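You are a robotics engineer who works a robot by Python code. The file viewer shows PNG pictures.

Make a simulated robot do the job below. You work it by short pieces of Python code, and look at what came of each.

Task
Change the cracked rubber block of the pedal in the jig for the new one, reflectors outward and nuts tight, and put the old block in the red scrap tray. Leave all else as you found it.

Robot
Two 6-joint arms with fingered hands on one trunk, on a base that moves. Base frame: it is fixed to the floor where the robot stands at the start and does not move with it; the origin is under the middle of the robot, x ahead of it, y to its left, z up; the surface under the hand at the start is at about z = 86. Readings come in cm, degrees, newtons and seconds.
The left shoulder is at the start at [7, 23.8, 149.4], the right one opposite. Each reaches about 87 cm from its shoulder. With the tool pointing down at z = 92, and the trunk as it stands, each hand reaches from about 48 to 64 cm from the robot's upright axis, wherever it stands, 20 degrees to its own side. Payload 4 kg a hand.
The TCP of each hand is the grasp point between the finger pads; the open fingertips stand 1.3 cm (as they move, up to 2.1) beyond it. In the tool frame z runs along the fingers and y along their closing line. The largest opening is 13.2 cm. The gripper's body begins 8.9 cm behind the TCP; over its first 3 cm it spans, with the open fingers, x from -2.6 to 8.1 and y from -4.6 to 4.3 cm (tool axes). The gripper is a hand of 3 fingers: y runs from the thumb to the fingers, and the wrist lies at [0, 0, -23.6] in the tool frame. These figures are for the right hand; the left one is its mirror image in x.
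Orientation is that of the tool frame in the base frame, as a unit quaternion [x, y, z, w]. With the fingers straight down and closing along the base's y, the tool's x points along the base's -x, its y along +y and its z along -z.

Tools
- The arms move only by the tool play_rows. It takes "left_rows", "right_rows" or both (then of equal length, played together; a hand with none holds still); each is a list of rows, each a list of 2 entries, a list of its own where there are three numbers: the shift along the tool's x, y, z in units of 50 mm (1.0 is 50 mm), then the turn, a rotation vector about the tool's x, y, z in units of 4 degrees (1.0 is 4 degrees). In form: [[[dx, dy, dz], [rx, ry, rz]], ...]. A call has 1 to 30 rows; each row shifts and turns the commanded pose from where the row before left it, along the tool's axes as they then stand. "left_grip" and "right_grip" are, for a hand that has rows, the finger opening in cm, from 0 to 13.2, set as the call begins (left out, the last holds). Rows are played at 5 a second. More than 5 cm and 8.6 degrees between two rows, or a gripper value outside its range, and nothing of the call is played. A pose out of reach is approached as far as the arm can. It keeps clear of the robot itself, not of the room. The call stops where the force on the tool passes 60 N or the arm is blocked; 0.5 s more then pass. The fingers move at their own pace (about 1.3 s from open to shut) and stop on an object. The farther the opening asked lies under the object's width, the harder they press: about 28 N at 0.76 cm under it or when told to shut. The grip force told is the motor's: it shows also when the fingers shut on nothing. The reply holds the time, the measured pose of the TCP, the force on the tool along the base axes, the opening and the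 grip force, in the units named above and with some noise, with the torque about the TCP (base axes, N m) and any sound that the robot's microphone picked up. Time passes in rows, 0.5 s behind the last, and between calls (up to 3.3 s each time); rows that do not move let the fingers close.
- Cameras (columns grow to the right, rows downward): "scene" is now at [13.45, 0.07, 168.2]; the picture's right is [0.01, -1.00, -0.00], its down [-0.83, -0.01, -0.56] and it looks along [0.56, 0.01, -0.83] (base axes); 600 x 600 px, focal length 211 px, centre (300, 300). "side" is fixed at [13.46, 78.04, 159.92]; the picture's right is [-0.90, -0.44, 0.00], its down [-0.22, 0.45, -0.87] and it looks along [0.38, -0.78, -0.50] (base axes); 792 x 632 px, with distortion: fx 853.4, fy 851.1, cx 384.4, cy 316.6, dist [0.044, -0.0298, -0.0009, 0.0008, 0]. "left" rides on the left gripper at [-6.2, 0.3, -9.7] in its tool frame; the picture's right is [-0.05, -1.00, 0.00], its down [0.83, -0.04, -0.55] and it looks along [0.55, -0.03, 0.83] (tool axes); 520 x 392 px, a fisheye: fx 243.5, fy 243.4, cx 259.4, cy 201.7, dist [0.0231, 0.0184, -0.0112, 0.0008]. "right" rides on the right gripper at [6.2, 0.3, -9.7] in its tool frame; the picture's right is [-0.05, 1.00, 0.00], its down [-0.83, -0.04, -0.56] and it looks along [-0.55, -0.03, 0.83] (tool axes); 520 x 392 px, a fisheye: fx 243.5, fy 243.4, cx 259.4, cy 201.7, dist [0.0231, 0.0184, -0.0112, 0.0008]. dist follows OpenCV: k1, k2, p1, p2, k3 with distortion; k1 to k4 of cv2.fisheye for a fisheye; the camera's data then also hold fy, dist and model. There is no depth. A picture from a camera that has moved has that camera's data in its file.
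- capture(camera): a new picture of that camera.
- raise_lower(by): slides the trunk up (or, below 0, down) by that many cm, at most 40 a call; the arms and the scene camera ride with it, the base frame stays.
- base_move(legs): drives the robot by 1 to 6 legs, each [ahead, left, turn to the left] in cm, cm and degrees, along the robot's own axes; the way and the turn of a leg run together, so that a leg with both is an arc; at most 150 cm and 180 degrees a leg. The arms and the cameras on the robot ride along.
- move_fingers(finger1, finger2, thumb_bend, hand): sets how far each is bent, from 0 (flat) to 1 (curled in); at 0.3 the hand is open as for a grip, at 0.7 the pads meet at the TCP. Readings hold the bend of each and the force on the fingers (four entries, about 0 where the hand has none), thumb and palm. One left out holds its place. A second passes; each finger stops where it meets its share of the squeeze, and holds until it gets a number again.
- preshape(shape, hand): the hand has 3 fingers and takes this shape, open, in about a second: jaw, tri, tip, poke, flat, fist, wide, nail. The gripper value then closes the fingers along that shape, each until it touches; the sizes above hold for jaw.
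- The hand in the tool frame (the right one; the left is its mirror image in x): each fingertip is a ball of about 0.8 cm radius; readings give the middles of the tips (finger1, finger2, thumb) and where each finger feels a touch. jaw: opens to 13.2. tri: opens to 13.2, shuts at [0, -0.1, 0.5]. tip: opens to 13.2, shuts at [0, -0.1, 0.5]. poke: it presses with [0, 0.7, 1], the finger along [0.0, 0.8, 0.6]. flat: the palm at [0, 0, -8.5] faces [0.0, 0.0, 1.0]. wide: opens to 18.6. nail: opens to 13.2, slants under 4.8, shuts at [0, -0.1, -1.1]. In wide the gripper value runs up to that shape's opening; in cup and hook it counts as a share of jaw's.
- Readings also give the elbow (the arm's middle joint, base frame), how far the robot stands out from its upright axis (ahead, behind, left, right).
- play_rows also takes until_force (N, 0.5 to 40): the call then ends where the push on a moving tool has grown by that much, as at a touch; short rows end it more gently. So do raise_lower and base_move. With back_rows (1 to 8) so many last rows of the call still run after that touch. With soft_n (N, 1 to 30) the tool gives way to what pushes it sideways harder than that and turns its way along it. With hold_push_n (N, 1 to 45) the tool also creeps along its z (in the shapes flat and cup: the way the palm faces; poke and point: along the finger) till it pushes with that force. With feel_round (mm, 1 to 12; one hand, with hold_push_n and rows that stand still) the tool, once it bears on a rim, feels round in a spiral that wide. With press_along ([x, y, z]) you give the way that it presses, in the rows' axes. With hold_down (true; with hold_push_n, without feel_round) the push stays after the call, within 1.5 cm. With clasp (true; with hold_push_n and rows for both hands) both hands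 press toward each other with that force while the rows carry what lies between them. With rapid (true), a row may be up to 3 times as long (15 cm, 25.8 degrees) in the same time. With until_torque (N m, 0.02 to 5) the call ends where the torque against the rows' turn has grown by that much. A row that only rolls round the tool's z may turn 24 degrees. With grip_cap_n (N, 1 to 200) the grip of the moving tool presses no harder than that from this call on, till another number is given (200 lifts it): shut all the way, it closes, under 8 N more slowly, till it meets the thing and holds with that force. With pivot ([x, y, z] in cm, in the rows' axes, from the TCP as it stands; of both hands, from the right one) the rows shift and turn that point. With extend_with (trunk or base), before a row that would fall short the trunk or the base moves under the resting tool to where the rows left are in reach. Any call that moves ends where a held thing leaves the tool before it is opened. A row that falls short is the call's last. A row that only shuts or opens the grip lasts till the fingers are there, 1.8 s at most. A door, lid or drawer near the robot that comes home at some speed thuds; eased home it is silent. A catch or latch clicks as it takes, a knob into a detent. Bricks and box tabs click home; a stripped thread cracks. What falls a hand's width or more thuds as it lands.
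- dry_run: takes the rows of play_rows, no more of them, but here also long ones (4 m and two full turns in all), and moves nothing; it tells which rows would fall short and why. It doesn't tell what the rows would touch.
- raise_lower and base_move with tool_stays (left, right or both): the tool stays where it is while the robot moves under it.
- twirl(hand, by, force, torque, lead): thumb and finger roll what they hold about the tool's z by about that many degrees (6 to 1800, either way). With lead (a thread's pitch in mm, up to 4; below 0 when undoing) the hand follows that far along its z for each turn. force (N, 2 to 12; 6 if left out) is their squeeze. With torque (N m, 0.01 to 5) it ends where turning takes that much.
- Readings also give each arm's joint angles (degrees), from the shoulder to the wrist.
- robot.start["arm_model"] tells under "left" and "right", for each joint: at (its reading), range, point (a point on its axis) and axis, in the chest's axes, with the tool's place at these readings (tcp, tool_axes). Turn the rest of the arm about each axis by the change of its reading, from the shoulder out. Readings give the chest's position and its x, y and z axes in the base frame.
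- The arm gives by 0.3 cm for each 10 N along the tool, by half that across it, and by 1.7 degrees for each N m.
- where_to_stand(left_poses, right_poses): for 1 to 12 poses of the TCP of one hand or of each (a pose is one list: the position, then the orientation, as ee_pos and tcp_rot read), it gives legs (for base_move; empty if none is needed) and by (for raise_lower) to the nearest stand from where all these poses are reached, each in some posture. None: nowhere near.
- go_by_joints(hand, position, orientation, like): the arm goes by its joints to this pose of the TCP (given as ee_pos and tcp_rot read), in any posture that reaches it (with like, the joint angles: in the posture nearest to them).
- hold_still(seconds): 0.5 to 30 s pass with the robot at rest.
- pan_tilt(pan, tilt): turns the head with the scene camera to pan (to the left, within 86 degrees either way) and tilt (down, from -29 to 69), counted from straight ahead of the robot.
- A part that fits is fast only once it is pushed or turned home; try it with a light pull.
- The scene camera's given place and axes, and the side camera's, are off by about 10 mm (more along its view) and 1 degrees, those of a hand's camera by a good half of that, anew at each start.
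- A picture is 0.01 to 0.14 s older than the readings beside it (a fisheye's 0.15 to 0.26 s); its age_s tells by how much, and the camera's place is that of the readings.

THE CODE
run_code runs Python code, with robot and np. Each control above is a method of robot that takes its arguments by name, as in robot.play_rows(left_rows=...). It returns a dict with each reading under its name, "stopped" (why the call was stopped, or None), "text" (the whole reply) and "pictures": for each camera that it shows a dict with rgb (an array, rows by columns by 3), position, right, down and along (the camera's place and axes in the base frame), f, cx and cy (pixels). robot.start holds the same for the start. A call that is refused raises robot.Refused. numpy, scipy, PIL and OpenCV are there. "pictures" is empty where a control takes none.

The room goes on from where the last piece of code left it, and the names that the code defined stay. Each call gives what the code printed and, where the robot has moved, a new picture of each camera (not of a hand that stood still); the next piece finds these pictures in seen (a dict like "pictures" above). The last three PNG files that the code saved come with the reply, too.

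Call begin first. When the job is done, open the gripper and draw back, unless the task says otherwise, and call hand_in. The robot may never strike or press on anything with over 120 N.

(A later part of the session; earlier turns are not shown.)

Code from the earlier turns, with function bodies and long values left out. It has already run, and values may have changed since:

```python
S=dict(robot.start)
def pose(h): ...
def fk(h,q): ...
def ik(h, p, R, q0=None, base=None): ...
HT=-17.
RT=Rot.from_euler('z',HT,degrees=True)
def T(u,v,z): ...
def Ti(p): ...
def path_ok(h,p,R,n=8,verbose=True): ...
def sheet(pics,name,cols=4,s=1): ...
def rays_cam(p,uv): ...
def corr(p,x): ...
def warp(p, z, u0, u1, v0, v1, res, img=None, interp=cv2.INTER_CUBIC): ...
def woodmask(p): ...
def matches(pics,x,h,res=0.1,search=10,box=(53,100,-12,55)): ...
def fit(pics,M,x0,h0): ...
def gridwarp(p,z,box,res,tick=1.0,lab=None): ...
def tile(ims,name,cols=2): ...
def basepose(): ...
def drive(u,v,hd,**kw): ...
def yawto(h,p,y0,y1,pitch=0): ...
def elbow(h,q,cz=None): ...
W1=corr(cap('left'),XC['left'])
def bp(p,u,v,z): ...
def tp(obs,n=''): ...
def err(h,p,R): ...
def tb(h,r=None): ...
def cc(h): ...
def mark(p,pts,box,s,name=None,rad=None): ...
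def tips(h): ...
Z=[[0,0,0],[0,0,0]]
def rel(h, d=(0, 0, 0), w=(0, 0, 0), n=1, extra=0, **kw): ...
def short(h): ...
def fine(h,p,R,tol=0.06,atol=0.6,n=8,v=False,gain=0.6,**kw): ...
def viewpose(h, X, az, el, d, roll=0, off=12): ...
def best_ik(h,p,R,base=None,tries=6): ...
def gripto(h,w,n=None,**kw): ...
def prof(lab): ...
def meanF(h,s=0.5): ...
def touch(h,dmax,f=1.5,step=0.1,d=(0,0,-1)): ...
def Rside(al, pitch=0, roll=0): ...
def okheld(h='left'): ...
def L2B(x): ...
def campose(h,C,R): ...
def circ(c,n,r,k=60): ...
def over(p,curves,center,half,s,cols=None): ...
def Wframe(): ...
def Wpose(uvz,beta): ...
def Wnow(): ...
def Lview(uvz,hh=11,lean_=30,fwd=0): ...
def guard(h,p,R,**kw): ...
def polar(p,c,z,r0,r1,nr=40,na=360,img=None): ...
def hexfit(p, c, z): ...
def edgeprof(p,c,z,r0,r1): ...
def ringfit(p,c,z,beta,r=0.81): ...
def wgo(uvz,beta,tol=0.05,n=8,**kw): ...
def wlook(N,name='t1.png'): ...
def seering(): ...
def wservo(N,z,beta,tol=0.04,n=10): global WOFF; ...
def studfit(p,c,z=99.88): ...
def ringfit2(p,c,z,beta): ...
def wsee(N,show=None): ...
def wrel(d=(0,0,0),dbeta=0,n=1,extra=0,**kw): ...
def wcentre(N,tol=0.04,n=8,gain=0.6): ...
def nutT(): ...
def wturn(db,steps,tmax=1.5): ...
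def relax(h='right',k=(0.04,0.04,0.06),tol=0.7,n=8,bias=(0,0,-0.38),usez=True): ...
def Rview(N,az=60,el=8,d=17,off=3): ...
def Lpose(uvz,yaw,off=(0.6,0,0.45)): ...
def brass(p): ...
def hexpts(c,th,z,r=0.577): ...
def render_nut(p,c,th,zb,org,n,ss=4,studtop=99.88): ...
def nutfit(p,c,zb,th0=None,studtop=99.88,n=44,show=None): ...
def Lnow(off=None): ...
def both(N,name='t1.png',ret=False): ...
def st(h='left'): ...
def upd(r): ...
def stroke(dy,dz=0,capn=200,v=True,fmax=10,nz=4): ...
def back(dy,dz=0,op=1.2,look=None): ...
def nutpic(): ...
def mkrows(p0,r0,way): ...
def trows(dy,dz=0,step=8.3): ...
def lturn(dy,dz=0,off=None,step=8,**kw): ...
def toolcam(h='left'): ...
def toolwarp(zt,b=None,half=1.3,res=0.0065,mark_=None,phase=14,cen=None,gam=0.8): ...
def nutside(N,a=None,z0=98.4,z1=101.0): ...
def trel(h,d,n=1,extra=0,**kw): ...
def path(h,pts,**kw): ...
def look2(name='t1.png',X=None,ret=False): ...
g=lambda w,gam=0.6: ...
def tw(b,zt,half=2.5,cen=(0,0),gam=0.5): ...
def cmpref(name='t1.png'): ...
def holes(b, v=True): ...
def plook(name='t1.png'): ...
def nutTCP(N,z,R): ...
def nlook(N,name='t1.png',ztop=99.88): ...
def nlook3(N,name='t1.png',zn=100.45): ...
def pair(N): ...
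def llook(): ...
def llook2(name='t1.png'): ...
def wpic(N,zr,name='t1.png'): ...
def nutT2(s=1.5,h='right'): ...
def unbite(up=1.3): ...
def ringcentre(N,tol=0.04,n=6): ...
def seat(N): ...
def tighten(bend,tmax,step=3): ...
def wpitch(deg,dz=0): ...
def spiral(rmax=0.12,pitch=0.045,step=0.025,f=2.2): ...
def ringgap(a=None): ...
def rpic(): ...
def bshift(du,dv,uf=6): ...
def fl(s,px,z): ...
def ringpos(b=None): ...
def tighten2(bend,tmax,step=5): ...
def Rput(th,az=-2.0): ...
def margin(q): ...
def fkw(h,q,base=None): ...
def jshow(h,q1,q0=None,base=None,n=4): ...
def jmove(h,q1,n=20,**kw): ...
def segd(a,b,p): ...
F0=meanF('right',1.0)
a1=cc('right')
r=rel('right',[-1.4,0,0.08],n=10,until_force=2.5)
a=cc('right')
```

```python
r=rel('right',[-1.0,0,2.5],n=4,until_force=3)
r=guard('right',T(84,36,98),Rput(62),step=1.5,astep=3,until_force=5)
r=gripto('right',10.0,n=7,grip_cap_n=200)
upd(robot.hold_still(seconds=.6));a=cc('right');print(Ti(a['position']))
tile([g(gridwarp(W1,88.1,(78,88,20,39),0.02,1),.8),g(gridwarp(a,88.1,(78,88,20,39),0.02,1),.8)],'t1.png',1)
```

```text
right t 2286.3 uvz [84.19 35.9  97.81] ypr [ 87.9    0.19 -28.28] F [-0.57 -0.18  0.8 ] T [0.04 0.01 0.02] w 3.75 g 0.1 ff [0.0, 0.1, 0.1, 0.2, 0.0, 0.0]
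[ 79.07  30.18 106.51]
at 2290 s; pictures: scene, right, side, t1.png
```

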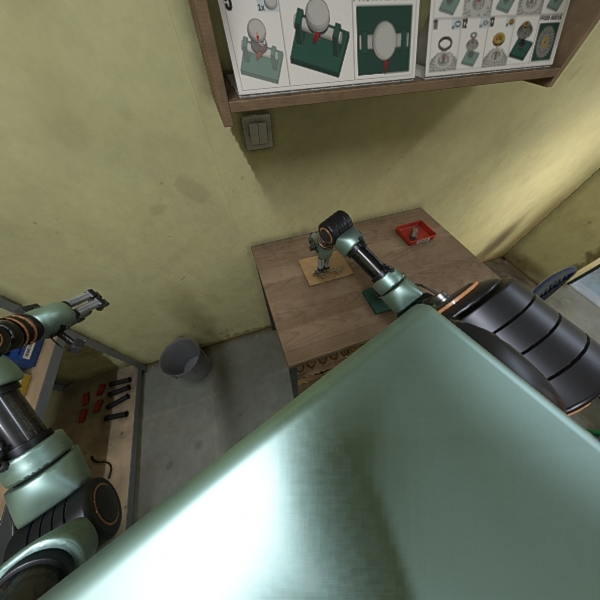

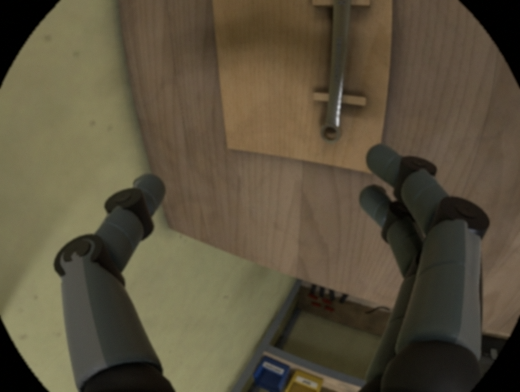

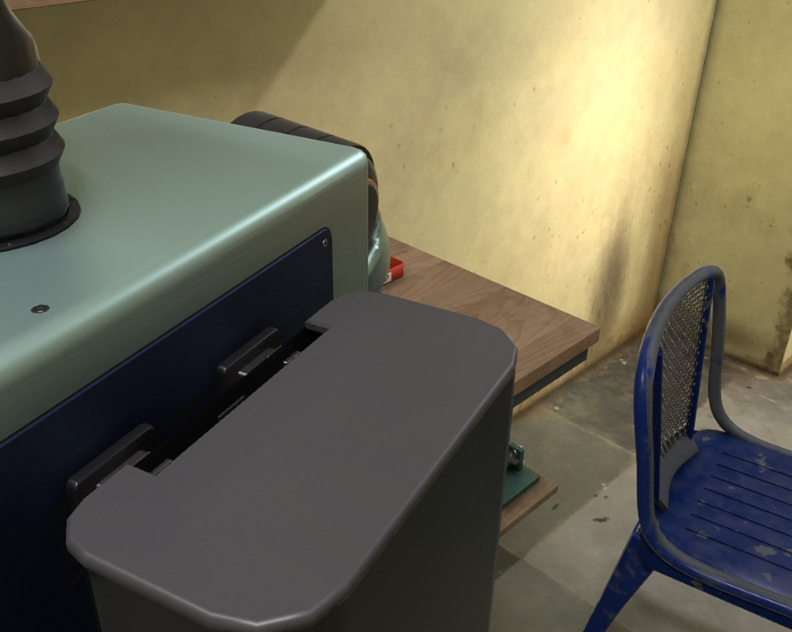

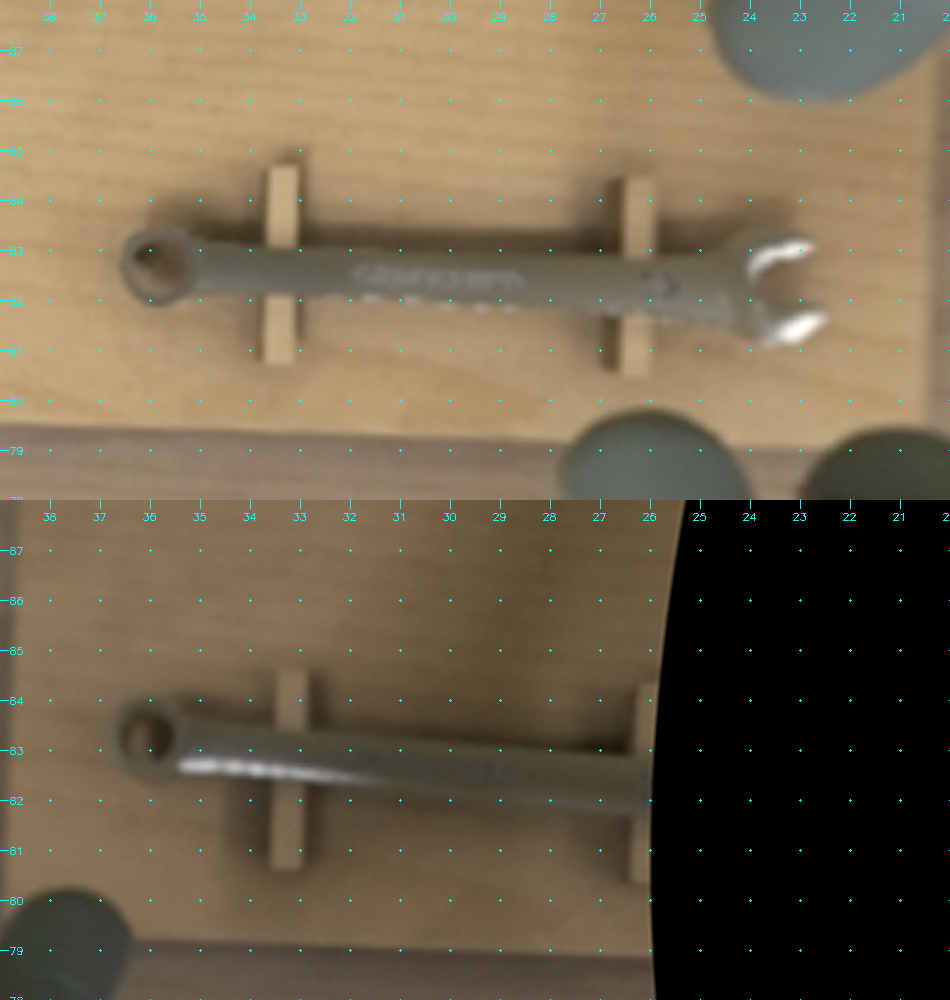

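```python
r=guard('right',T(78,38,104),Rput(52),step=2,astep=4,until_force=6)
qR=[-15,12,0,128,90,-30,-90];jshow('right',qR,n=6)
```

```text
right t 2293.6 uvz [ 77.8   37.91 104.24] ypr [ 88.26  -0.25 -37.59] F [0.1  0.03 0.  ] T [-0.02 -0.02 -0.02] w 9.76 g 0.1 ff [0.0, 0.0, 0.0, 0.0, 0.0, 0.1]
[  -8.   51.    0.  126.   27.  -78. -136.] tcp [ 77.  38. 104.] z [ 0.61 -0.02 -0.79] wrist [ 63.  38. 123.] elbow [ 39.  19. 117.]
[  -9.   45.    0.  126.   37.  -70. -128.] tcp [ 75.  46. 103.] z [ 0.56  0.28 -0.78] wrist [ 62.  40. 121.] elbow [ 37.  21. 114.]
[ -10.   38.    0.  127.   48.  -62. -121.] tcp [ 73.  54. 104.] z [ 0.5   0.54 -0.67] wrist [ 61.  41. 120.] elbow [ 36.  24. 112.]
[ -11.   32.    0.  127.   58.  -54. -113.] tcp [ 71.  60. 107.] z [ 0.47  0.74 -0.48] wrist [ 60.  42. 118.] elbow [ 34.  26. 110.]
[ -13.   25.    0.  127.   69.  -46. -105.] tcp [ 70.  64. 111.] z [ 0.48  0.85 -0.24] wrist [ 59.  44. 117.] elbow [ 32.  29. 108.]
[-14.  19.   0. 128.  79. -38. -98.] tcp [ 70.  65. 116.] z [0.52 0.86 0.01] wrist [ 58.  45. 116.] elbow [ 31.  32. 107.]
[-15.  12.   0. 128.  90. -30. -90.] tcp [ 71.  65. 121.] z [0.59 0.77 0.23] wrist [ 57.  46. 115.] elbow [ 29.  35. 106.]
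at 2294 s; pictures: scene, right, side
```

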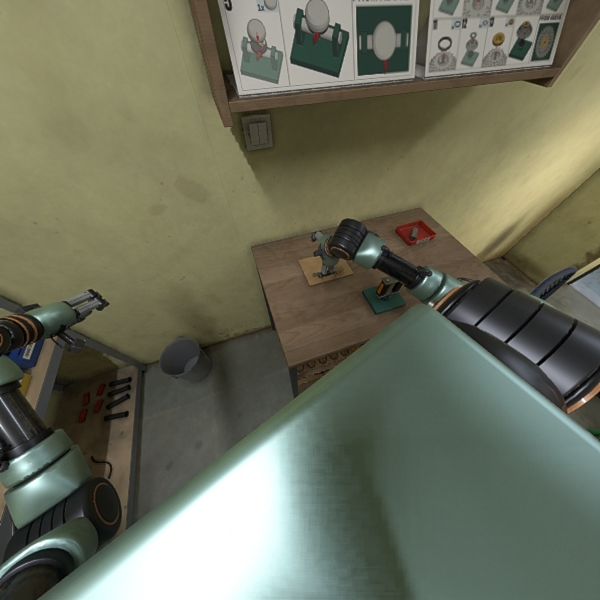

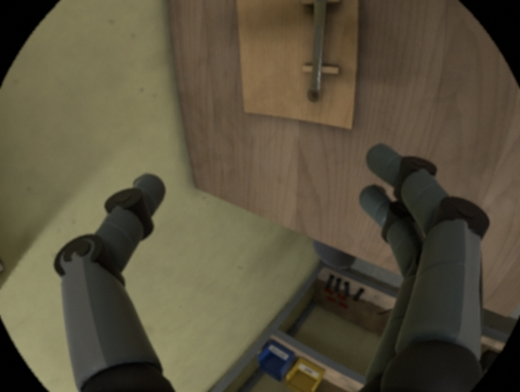

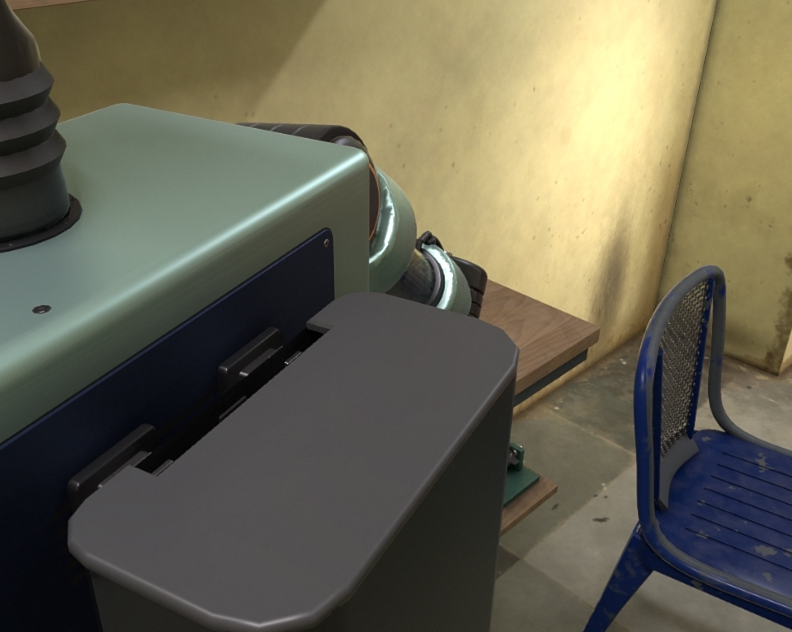

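```python
r=jmove('right',qR,n=26,until_force=8)
if not r['stopped']:
    r=upd(robot.pan_tilt(pan=0,tilt=55))
    r=drive(7,38,0)
    if not r['stopped']:r=drive(9,2,0)
print(short('right'),short('left'))
R=Rside(62,12);p=campose('right',T(61,-9,97.5),R);print(Ti(p),ik('right',p,R),path_ok('right',p,R))
```

```text
right [ 71.37  65.06 120.73 -42.72  21.33 104.42] [-14.8, 11.6, 0.0, 127.9, 90.2, -30.1, -90.6]
base [ 6.74 37.74 -0.2 ] None chest [17.9, 34.33, 137.12]
base [ 9.31  1.96 -0.1 ] None chest [9.51, -0.84, 137.15]
[ 59.36 -10.58 120.67 -57.48  21.36 104.37] [  74.35   22.32  109.47 -165.36  -37.86   30.12]
ik [ 19.46   2.52   0.    61.46  83.47 -62.22 -93.96] 0.0
[70.9  -3.59 95.19] (array([ 19.46,   2.52,   0.  ,  61.46,  83.47, -62.22, -93.96]), np.float64(5.155982311853912e-11)) 1.3297811542980423e-10
at 2318 s; pictures: scene, right, left, side
```

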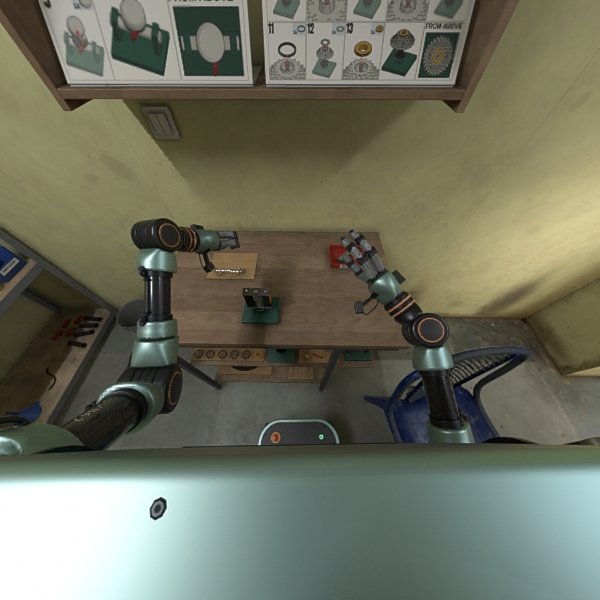

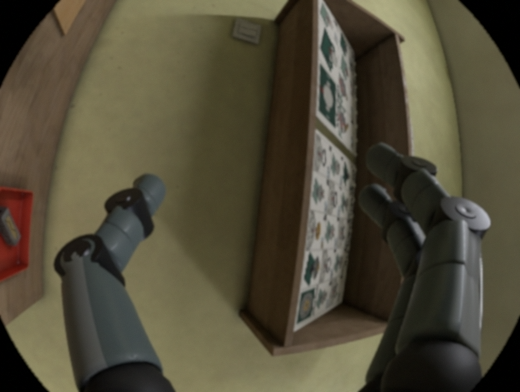

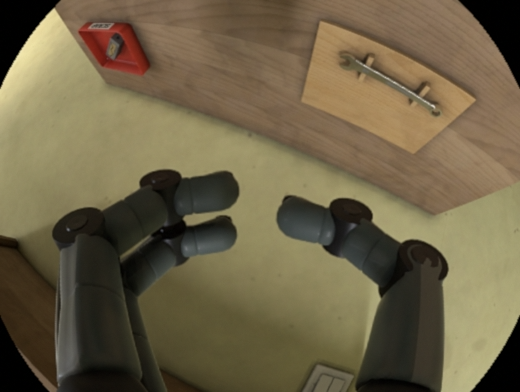

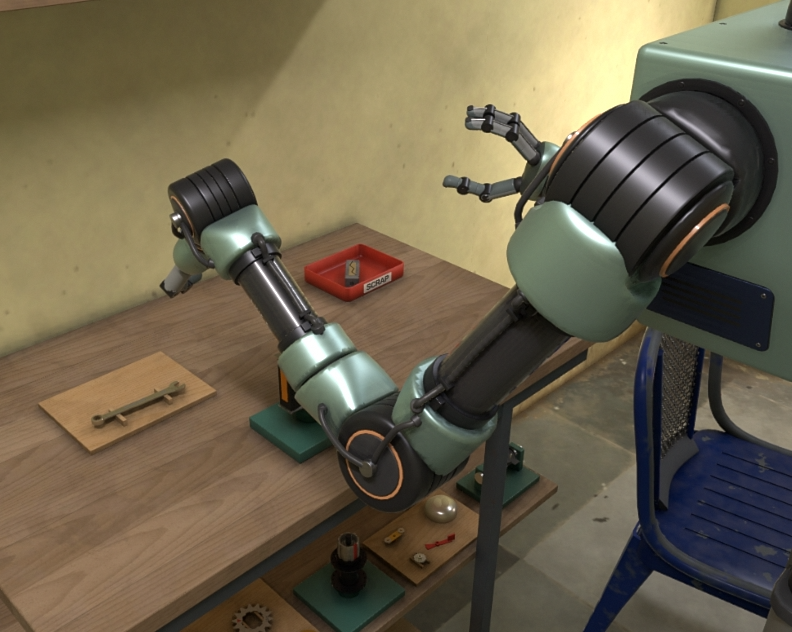

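```python
R=Rside(88,10);p=campose('right',T(55,-11,100),R);print(Ti(p),ik('right',p,R),path_ok('right',p,R))
r=guard('right',p,R,step=2,astep=4,until_force=5)
upd(robot.hold_still(seconds=.8));a=cc('right');print(Ti(a['position']))
tile([g(np.ascontiguousarray(np.rot90(over(a,[],T(63.3,12,94.5),85,5))),.7)],'t1.png',1)
```

```text
ik [ 19.99   3.75   0.    64.34  83.56 -88.79 -95.45] 0.0
[61.53 -1.72 98.02] (array([ 19.99,   3.75,   0.  ,  64.34,  83.56, -88.79, -95.45]), np.float64(1.5945709530070403e-14)) 7.93941450848362e-11
right t 2329.2 uvz [61.47 -1.73 98.03] ypr [-1.94  0.16 80.16] F [ 0.45 -0.8   1.1 ] T [ 0.01 -0.02  0.  ] w 9.76 g 0.1 ff [0.1, 0.1, 0.0, 0.0, 0.1, 0.0]
[ 55.4  -11.19  99.9 ]
at 2330 s; pictures: scene, right, side, t1.png
```

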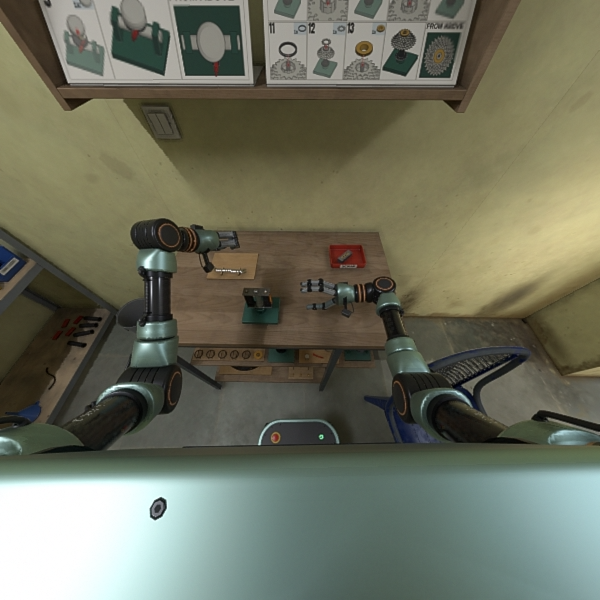

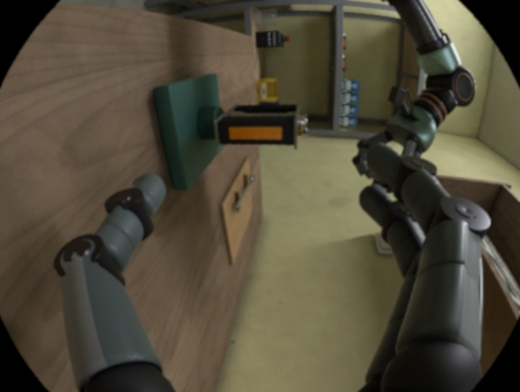

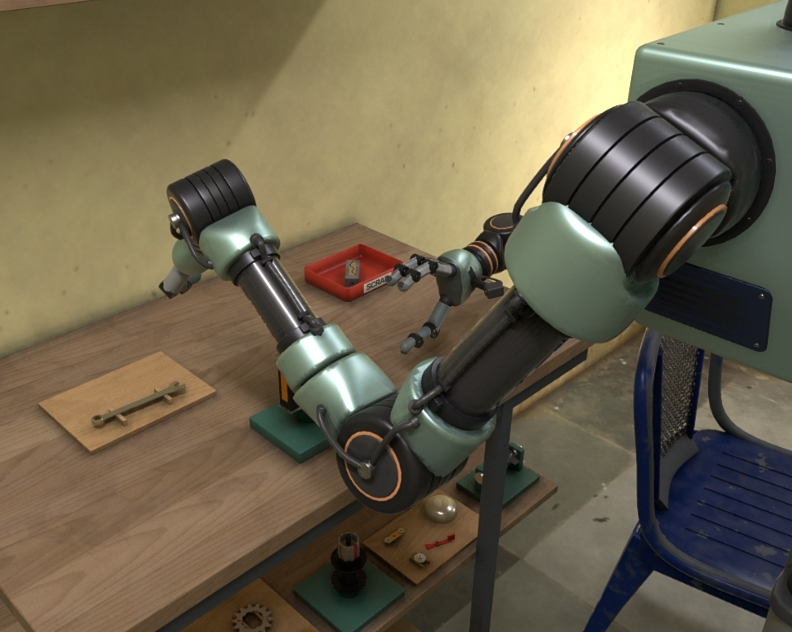

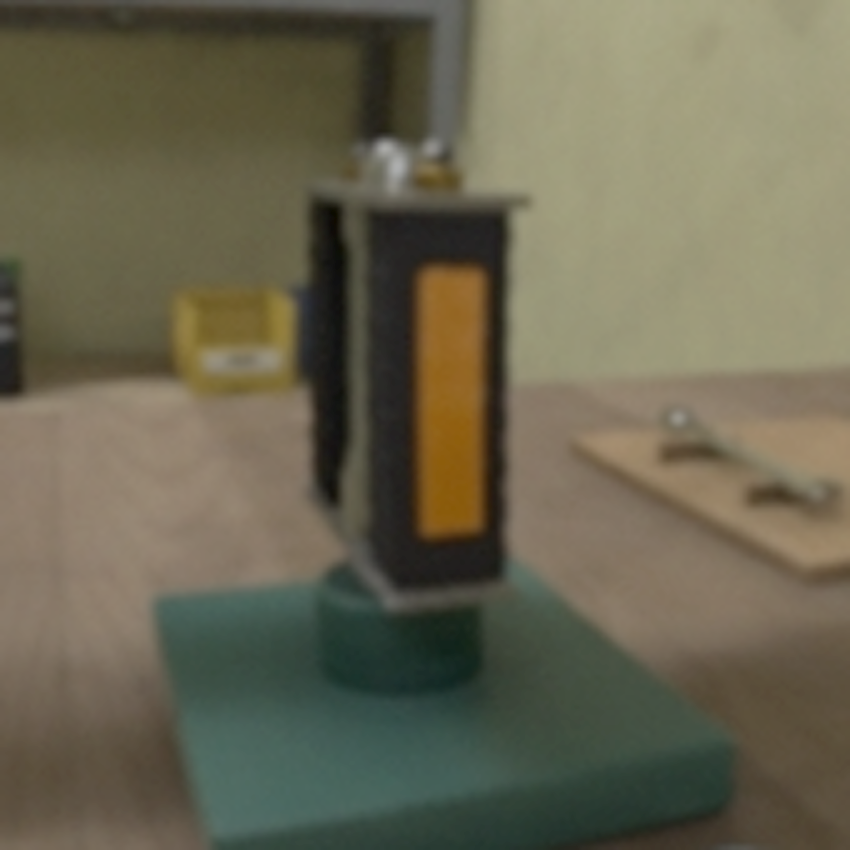

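```python
r=rel('right',[-3,-8,10],n=8,until_force=6)
r=upd(robot.preshape(shape='jaw',hand='left'))
r=upd(robot.play_rows(left_rows=[Z]*6,right_rows=[Z]*6,left_grip=13.2,right_grip=13.2,grip_cap_n=200))
r=jmove('left',[0,14,0,112,30,-70,-78],n=14,until_force=8)
r=drive(-2,0,0)
print(short('left'),short('right'),S['left_width'],S['right_width'])
sd_now=cc('side');sd0=robot.start['pictures']['side']
tile([np.asarray(sd0['rgb']),np.asarray(sd_now['rgb'])],'t1.png',2)
tile([np.asarray(x['rgb'])[220:480,20:420].repeat(2,0).repeat(2,1) for x in (sd0,sd_now)],'t2.png',2)
```

```text
left [  64.38   24.28   97.78 -164.53  -35.49   27.58] [0.1, 14.3, 0.0, 111.9, 30.6, -69.9, -77.5]
base [-2.56 -0.01 -0.1 ] None chest [-1.94, 0.79, 137.19]
[  53.11   22.2    97.55 -164.96  -35.58   27.33] [ 47.23 -11.61 108.    -1.86   0.08  80.14] 13.15 13.21
at 2347 s; pictures: scene, right, left, side, t1.png, t2.png
```

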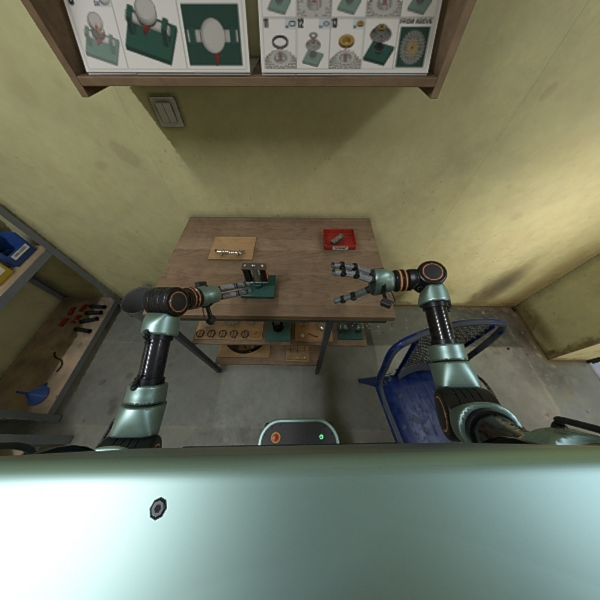

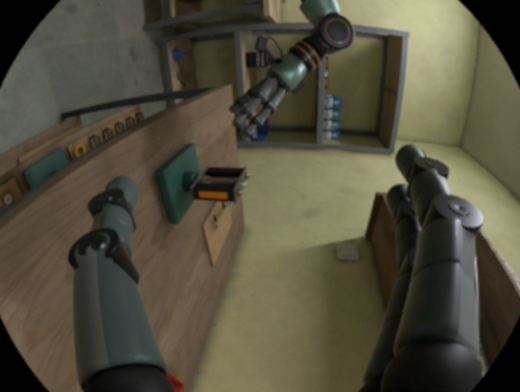

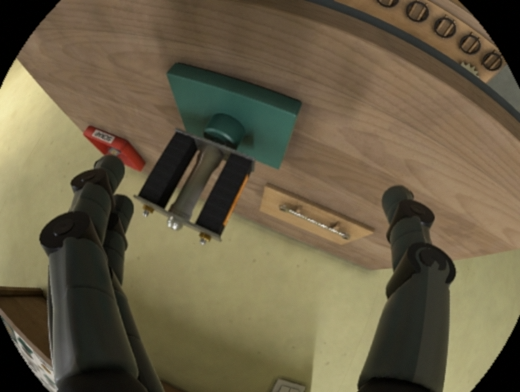

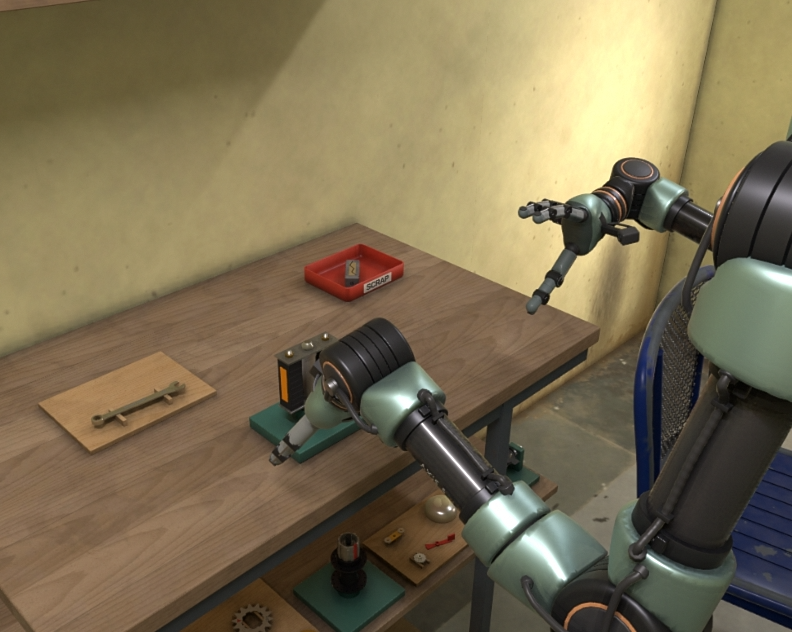

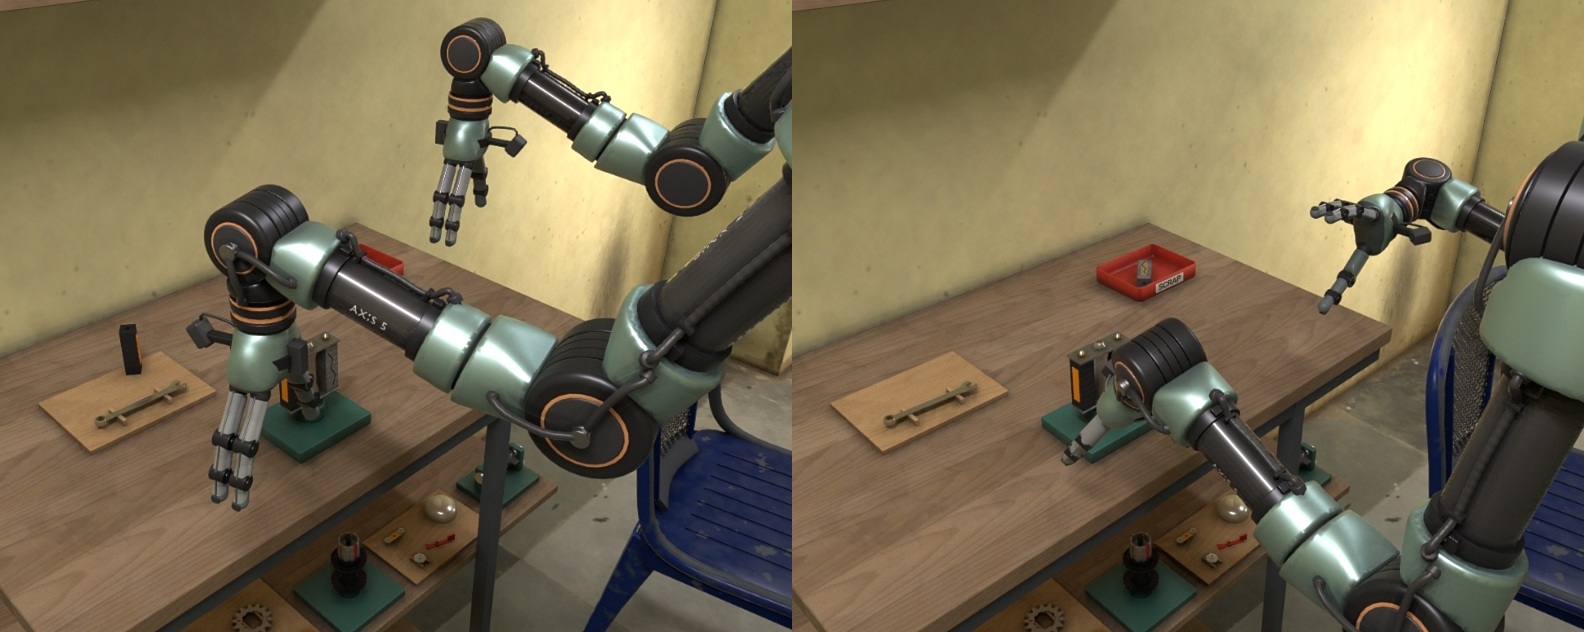

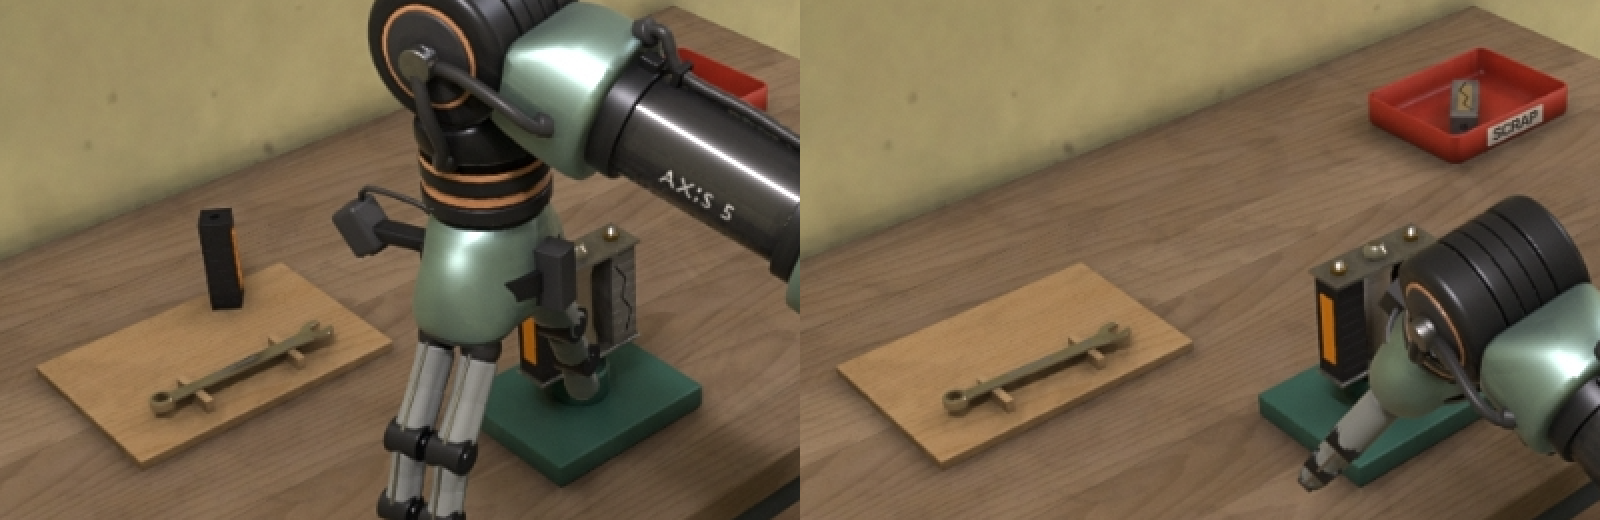

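```python
p,R=pose('left');tips=np.array(S['left_fingertips'])
for nm,off in (('now',(0,0,0)),('before drive',(11.27,2.08,0.23))):
    print(nm,[(Ti(p+R.apply(t))+off).round(1) for t in tips])
print(Ti(R.apply([0,1,0])),Ti(R.apply([0,0,1])))
print(r['text'][-700:])
l=cc('left')
tile([g(np.asarray(l['rgb'])[40:270,100:330].repeat(4,0).repeat(4,1),.7)],'t1.png',1)
```

```text
now [array([52.3, 14.9, 99.1]), array([ 54.2,  15.4, 100.7]), array([53.5, 28.9, 94.5])]
before drive [array([63.6, 17. , 99.4]), array([ 65.5,  17.4, 100.9]), array([64.8, 31. , 94.7])]
[-0.03 -0.93  0.37] [ 0.62 -0.31 -0.72]
25, 0.755, 0.635, 0.106]
right_contact_force: [0.4, 0.1, 0.3]
right_wrist_torque: [-0.01, -0.01, 0.0]
right_width: 13.21
right_grip_force: 0.1
right_shape: jaw
right_bend: [0.3, 0.29, 0.29]
right_finger forces: [0.1, 0.0, 0.0, 0.0, 0.0, 0.0]
right_fingertips: [[1.3, 7.46, 0.5], [-1.21, 7.49, 0.57], [0.01, -7.4, 0.35]]
right_joint angles: [13.7, 18.3, 0.0, 88.5, 98.2, -90.8, -77.9]
right_elbow: [4.33, -36.33, 108.26]
trunk travel left (down, up): [-81.7, 12.3]
robot x, y, heading: [-2.45, 0.74, -17.1]
stands out: [57.5, 25.6, 37.5, 40.3]
chest position: [-1.94, 0.79, 137.19]
chest axes: [[0.9554, -0.2952, -0.0014], [0.2952, 0.9554, 0.0001], [0.0013, -0.0005, 1.0]]
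head pan, tilt: [-0.1, 55.0]
at 2347 s; pictures: t1.png
```

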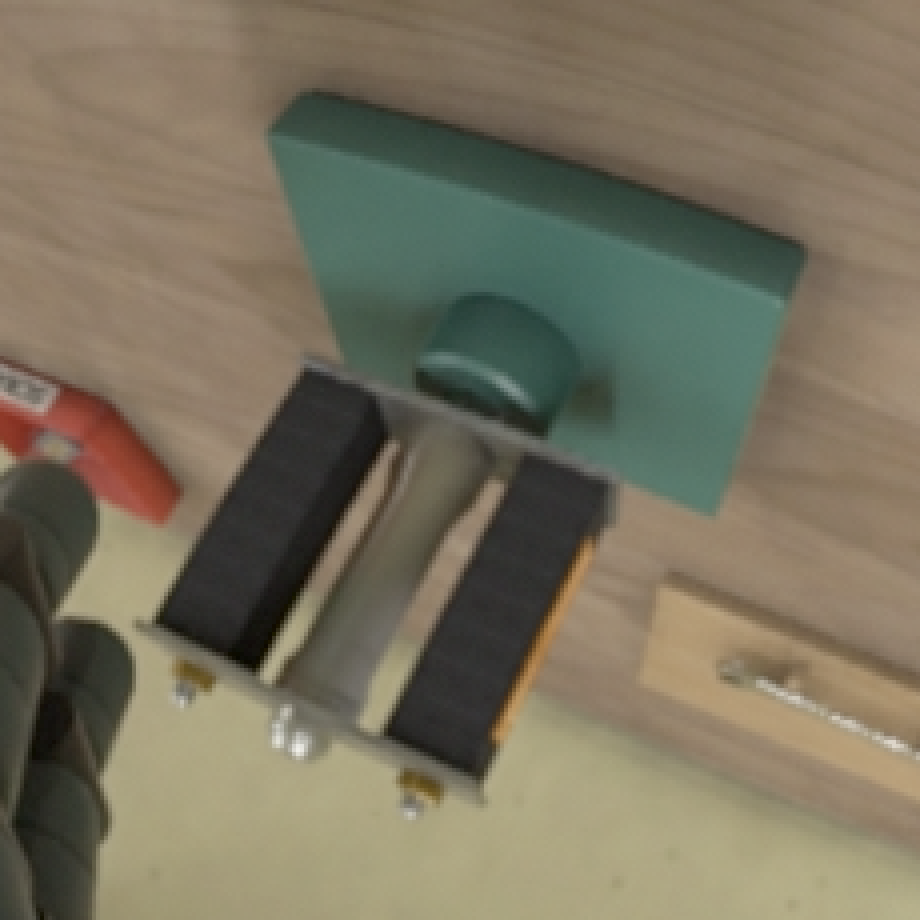

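```python
p,R=pose('left');p1=p+RT.apply([-1,6,11]);print(path_ok('left',p1,R))
r=guard('left',p1,R,step=2,until_force=4)
r=gripto('left',2.0,n=8)
p,R=pose('right');r=guard('right',p+RT.apply([-2,-9,2]),R,step=2,until_force=4)
x,y,_=T(9.4,13,0);B2=(x,y,HT,137.2)
pL,RLv=Lview([63.4,16.2,99.1],11.5,40,5);qv,e=ik('left',pL,RLv,[38,-14,0,67,27,-95,-78],base=B2);print(qv,e,Ti(pL))
jshow('left',qv,base=B2,n=6)
```

```text
ik [  5.17  38.56   0.   120.44  48.66 -74.69 -62.24] 0.0
1.3681658429281585e-10
left t 2352.5 uvz [ 52.23  28.32 108.41] ypr [-164.96  -35.58   27.33] F [-0.43 -0.65  0.5 ] T [-0.03  0.01  0.  ] w 13.15 g 0.0 ff [0.0, 0.0, 0.0, 0.0, 0.0, 0.0]
right t 2360.6 uvz [ 45.22 -20.61 110.1 ] ypr [-2.04  0.1  80.06] F [ 0.18 -0.57 -0.2 ] T [-0.01  0.01  0.  ] w 13.21 g 0.1 ff [0.1, 0.1, 0.1, 0.0, 0.1, 0.0]
[ 38.86 -14.13   0.    67.73  28.08 -95.97 -77.93] 4.360659265885907e-14 [ 70.24  10.19 103.55]
[  4.  40.   0. 122.  49. -74. -61.] tcp [ 63.  41. 109.] z [ 0.62 -0.31 -0.72] wrist [ 48.  48. 126.] elbow [ 21.  57. 113.]
[ 10.  31.   0. 113.  46. -78. -64.] tcp [ 66.  41. 107.] z [ 0.6  -0.32 -0.73] wrist [ 52.  48. 124.] elbow [ 24.  53. 111.]
[ 16.  22.   0. 104.  42. -81. -67.] tcp [ 69.  38. 104.] z [ 0.55 -0.36 -0.75] wrist [ 56.  47. 122.] elbow [ 27.  49. 109.]
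[ 22.  13.   0.  95.  39. -85. -70.] tcp [ 71.  34. 102.] z [ 0.47 -0.43 -0.77] wrist [ 60.  44. 121.] elbow [ 30.  44. 109.]
[ 27.   4.   0.  86.  35. -89. -72.] tcp [ 72.  27. 102.] z [ 0.36 -0.52 -0.78] wrist [ 64.  39. 120.] elbow [ 33.  39. 110.]
[ 33.  -5.   0.  77.  32. -92. -75.] tcp [ 72.  19. 102.] z [ 0.23 -0.59 -0.77] wrist [ 67.  33. 120.] elbow [ 36.  34. 112.]
[ 39. -14.   0.  68.  28. -96. -78.] tcp [ 70.  10. 104.] z [ 0.07 -0.64 -0.76] wrist [ 69.  25. 122.] elbow [ 38.  29. 115.]
at 2361 s; pictures: scene, right, left, side
```

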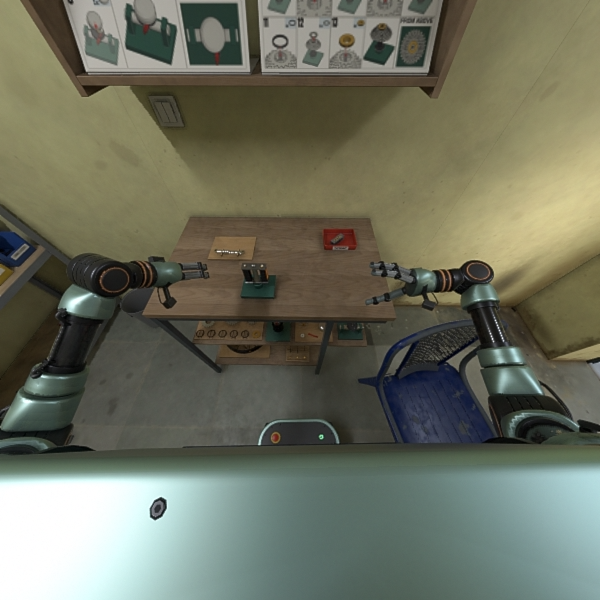

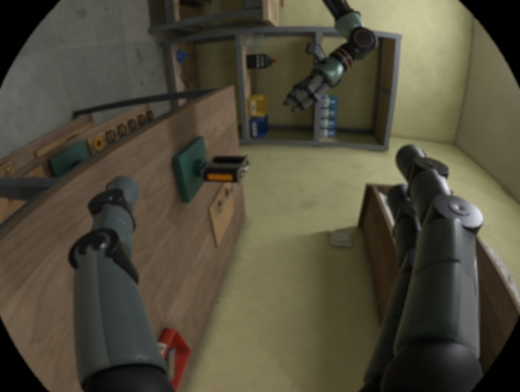

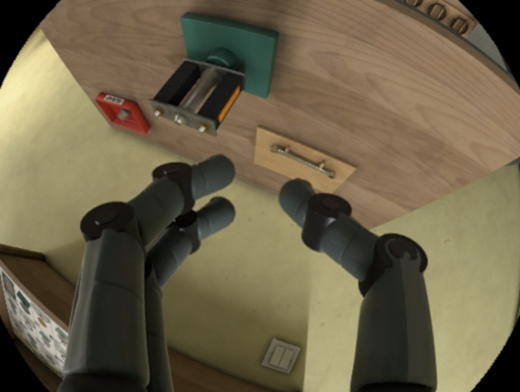

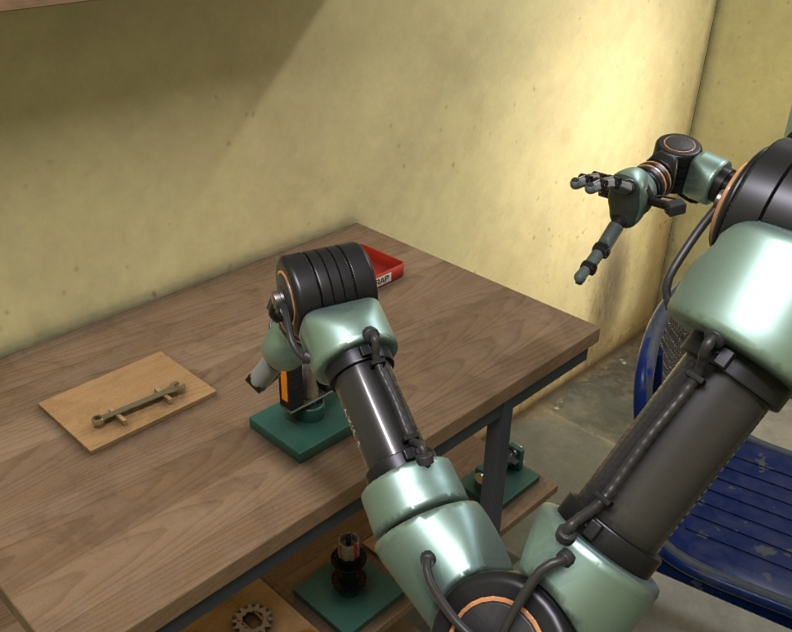

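```python
r=drive(9.4,13,0)
qv,e=ik('left',pL,RLv,[38,-14,0,67,27,-95,-78]);print(qv,e)
r=jmove('left',qv,n=26,until_force=3)
upd(robot.hold_still(seconds=.8));b=cc('left');print(Ti(b['position']))
for N in((63.45,18.2),(63.25,12.05)):print(hexfit(b,N,99.48))
w=g(gridwarp(b,99.48,(61.5,65.2,10.2,20.2),0.007,0.5),.6);tile([w],'t1.png',1)
```

```text
base [ 9.49 12.88 -0.2 ] None chest [13.59, 9.59, 137.13]
[ 37.29 -14.5    0.    70.79  27.56 -97.19 -77.36] 2.411651211387861e-11
left [ 70.6    9.98 103.27 179.91  -4.89  39.88] [37.3, -14.4, 0.0, 70.8, 27.7, -97.2, -77.5]
[ 63.94  15.67 110.17]
(array([63.67, 18.11]), np.float64(-0.6), np.float64(0.015), np.float64(0.589))
(array([63.45, 12.03]), np.float64(10.8), np.float64(0.024), np.float64(0.562))
at 2379 s; pictures: scene, right, left, side, t1.png
```

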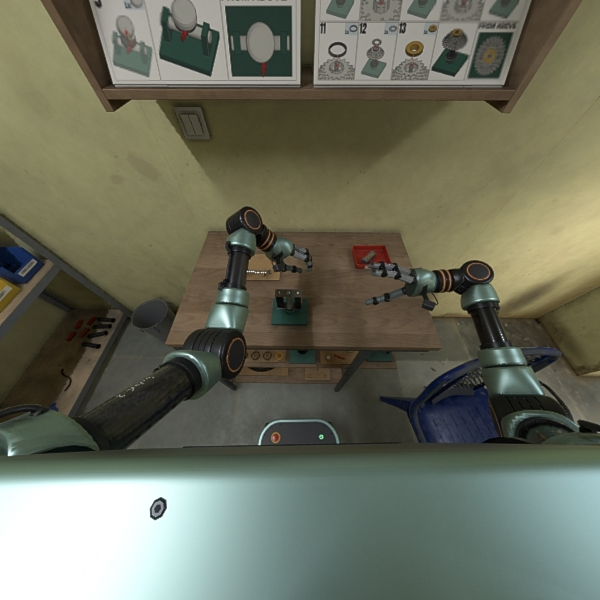

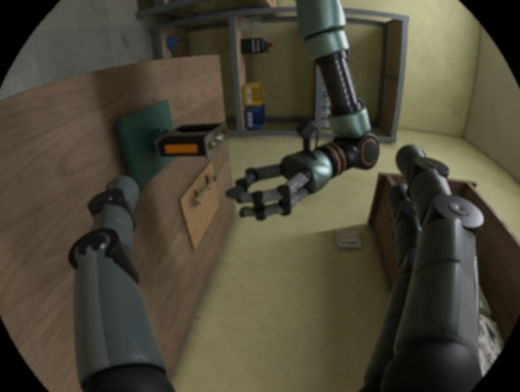

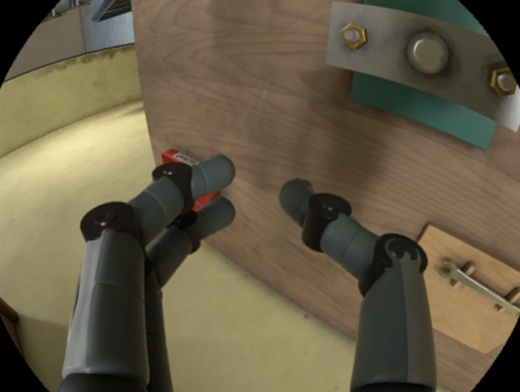

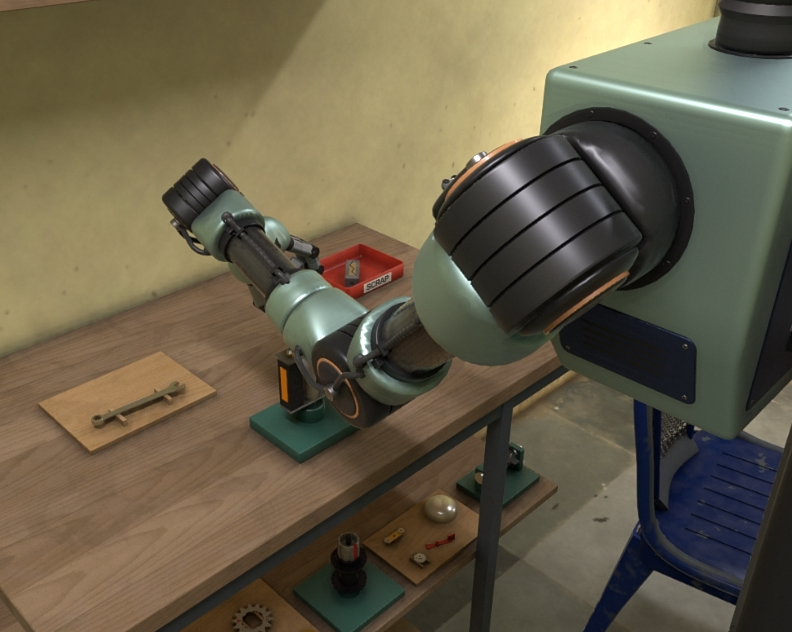

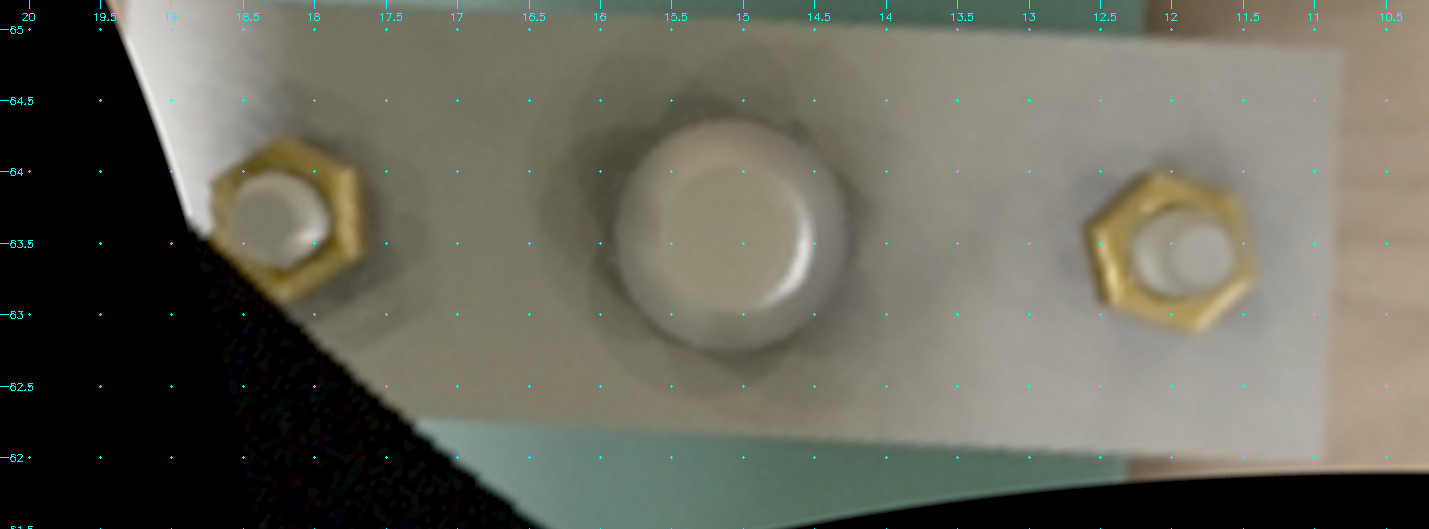

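```python
qb=[4,40,0,122,49,-74,-61];jshow('left',qb,n=6)
r=jmove('left',qb,n=26,until_force=3)
if not r['stopped']:
    r=drive(-4,8,0)
    r=upd(robot.play_rows(left_rows=[Z]*8,right_rows=[Z]*8,left_grip=13.2,right_grip=13.2))
    r=upd(robot.raise_lower(by=8))
upd(robot.hold_still(seconds=3))
print(short('left'),short('right'),S['left_width'],S['right_width'],S['left_contact_force'],S['right_contact_force'])
sd_now=cc('side')
tile([np.asarray(x['rgb'])[220:480,20:420].repeat(2,0).repeat(2,1) for x in (sd0,sd_now)],'t2.png',2)
```

```text
[ 37. -14.   0.  71.  28. -97. -78.] tcp [ 70.  10. 104.] z [ 0.07 -0.64 -0.76] wrist [ 69.  25. 122.] elbow [ 38.  28. 114.]
[ 32.  -5.   0.  79.  31. -93. -75.] tcp [ 72.  19. 102.] z [ 0.22 -0.59 -0.77] wrist [ 67.  33. 120.] elbow [ 36.  34. 112.]
[ 26.   4.   0.  88.  35. -89. -72.] tcp [ 72.  27. 102.] z [ 0.36 -0.52 -0.78] wrist [ 64.  39. 120.] elbow [ 34.  39. 110.]
[ 21.  13.   0.  96.  38. -86. -69.] tcp [ 71.  33. 102.] z [ 0.46 -0.43 -0.77] wrist [ 60.  43. 121.] elbow [ 31.  44. 109.]
[ 15.  22.   0. 105.  42. -82. -66.] tcp [ 69.  38. 104.] z [ 0.54 -0.36 -0.76] wrist [ 56.  46. 122.] elbow [ 28.  48. 109.]
[ 10.  31.   0. 113.  45. -78. -64.] tcp [ 67.  40. 106.] z [ 0.6  -0.32 -0.74] wrist [ 53.  48. 124.] elbow [ 24.  53. 111.]
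[  4.  40.   0. 122.  49. -74. -61.] tcp [ 64.  41. 109.] z [ 0.62 -0.31 -0.72] wrist [ 49.  48. 126.] elbow [ 22.  57. 113.]
left [  63.97   40.85  108.39 -164.95  -35.42   27.07] [4.1, 40.0, 0.0, 122.0, 48.9, -74.1, -60.6]
base [-3.67  8.17 -0.1 ] None chest [-1.29, 8.89, 136.89]
[  50.27   36.16  116.48 -164.79  -35.5    27.12] [ 43.62 -12.54 118.05  -1.86   0.1   79.98] 13.07 13.21 [0.1, 0.5, 0.0] [-0.8, -0.8, -0.5]
at 2405 s; pictures: scene, right, left, side, t2.png
```

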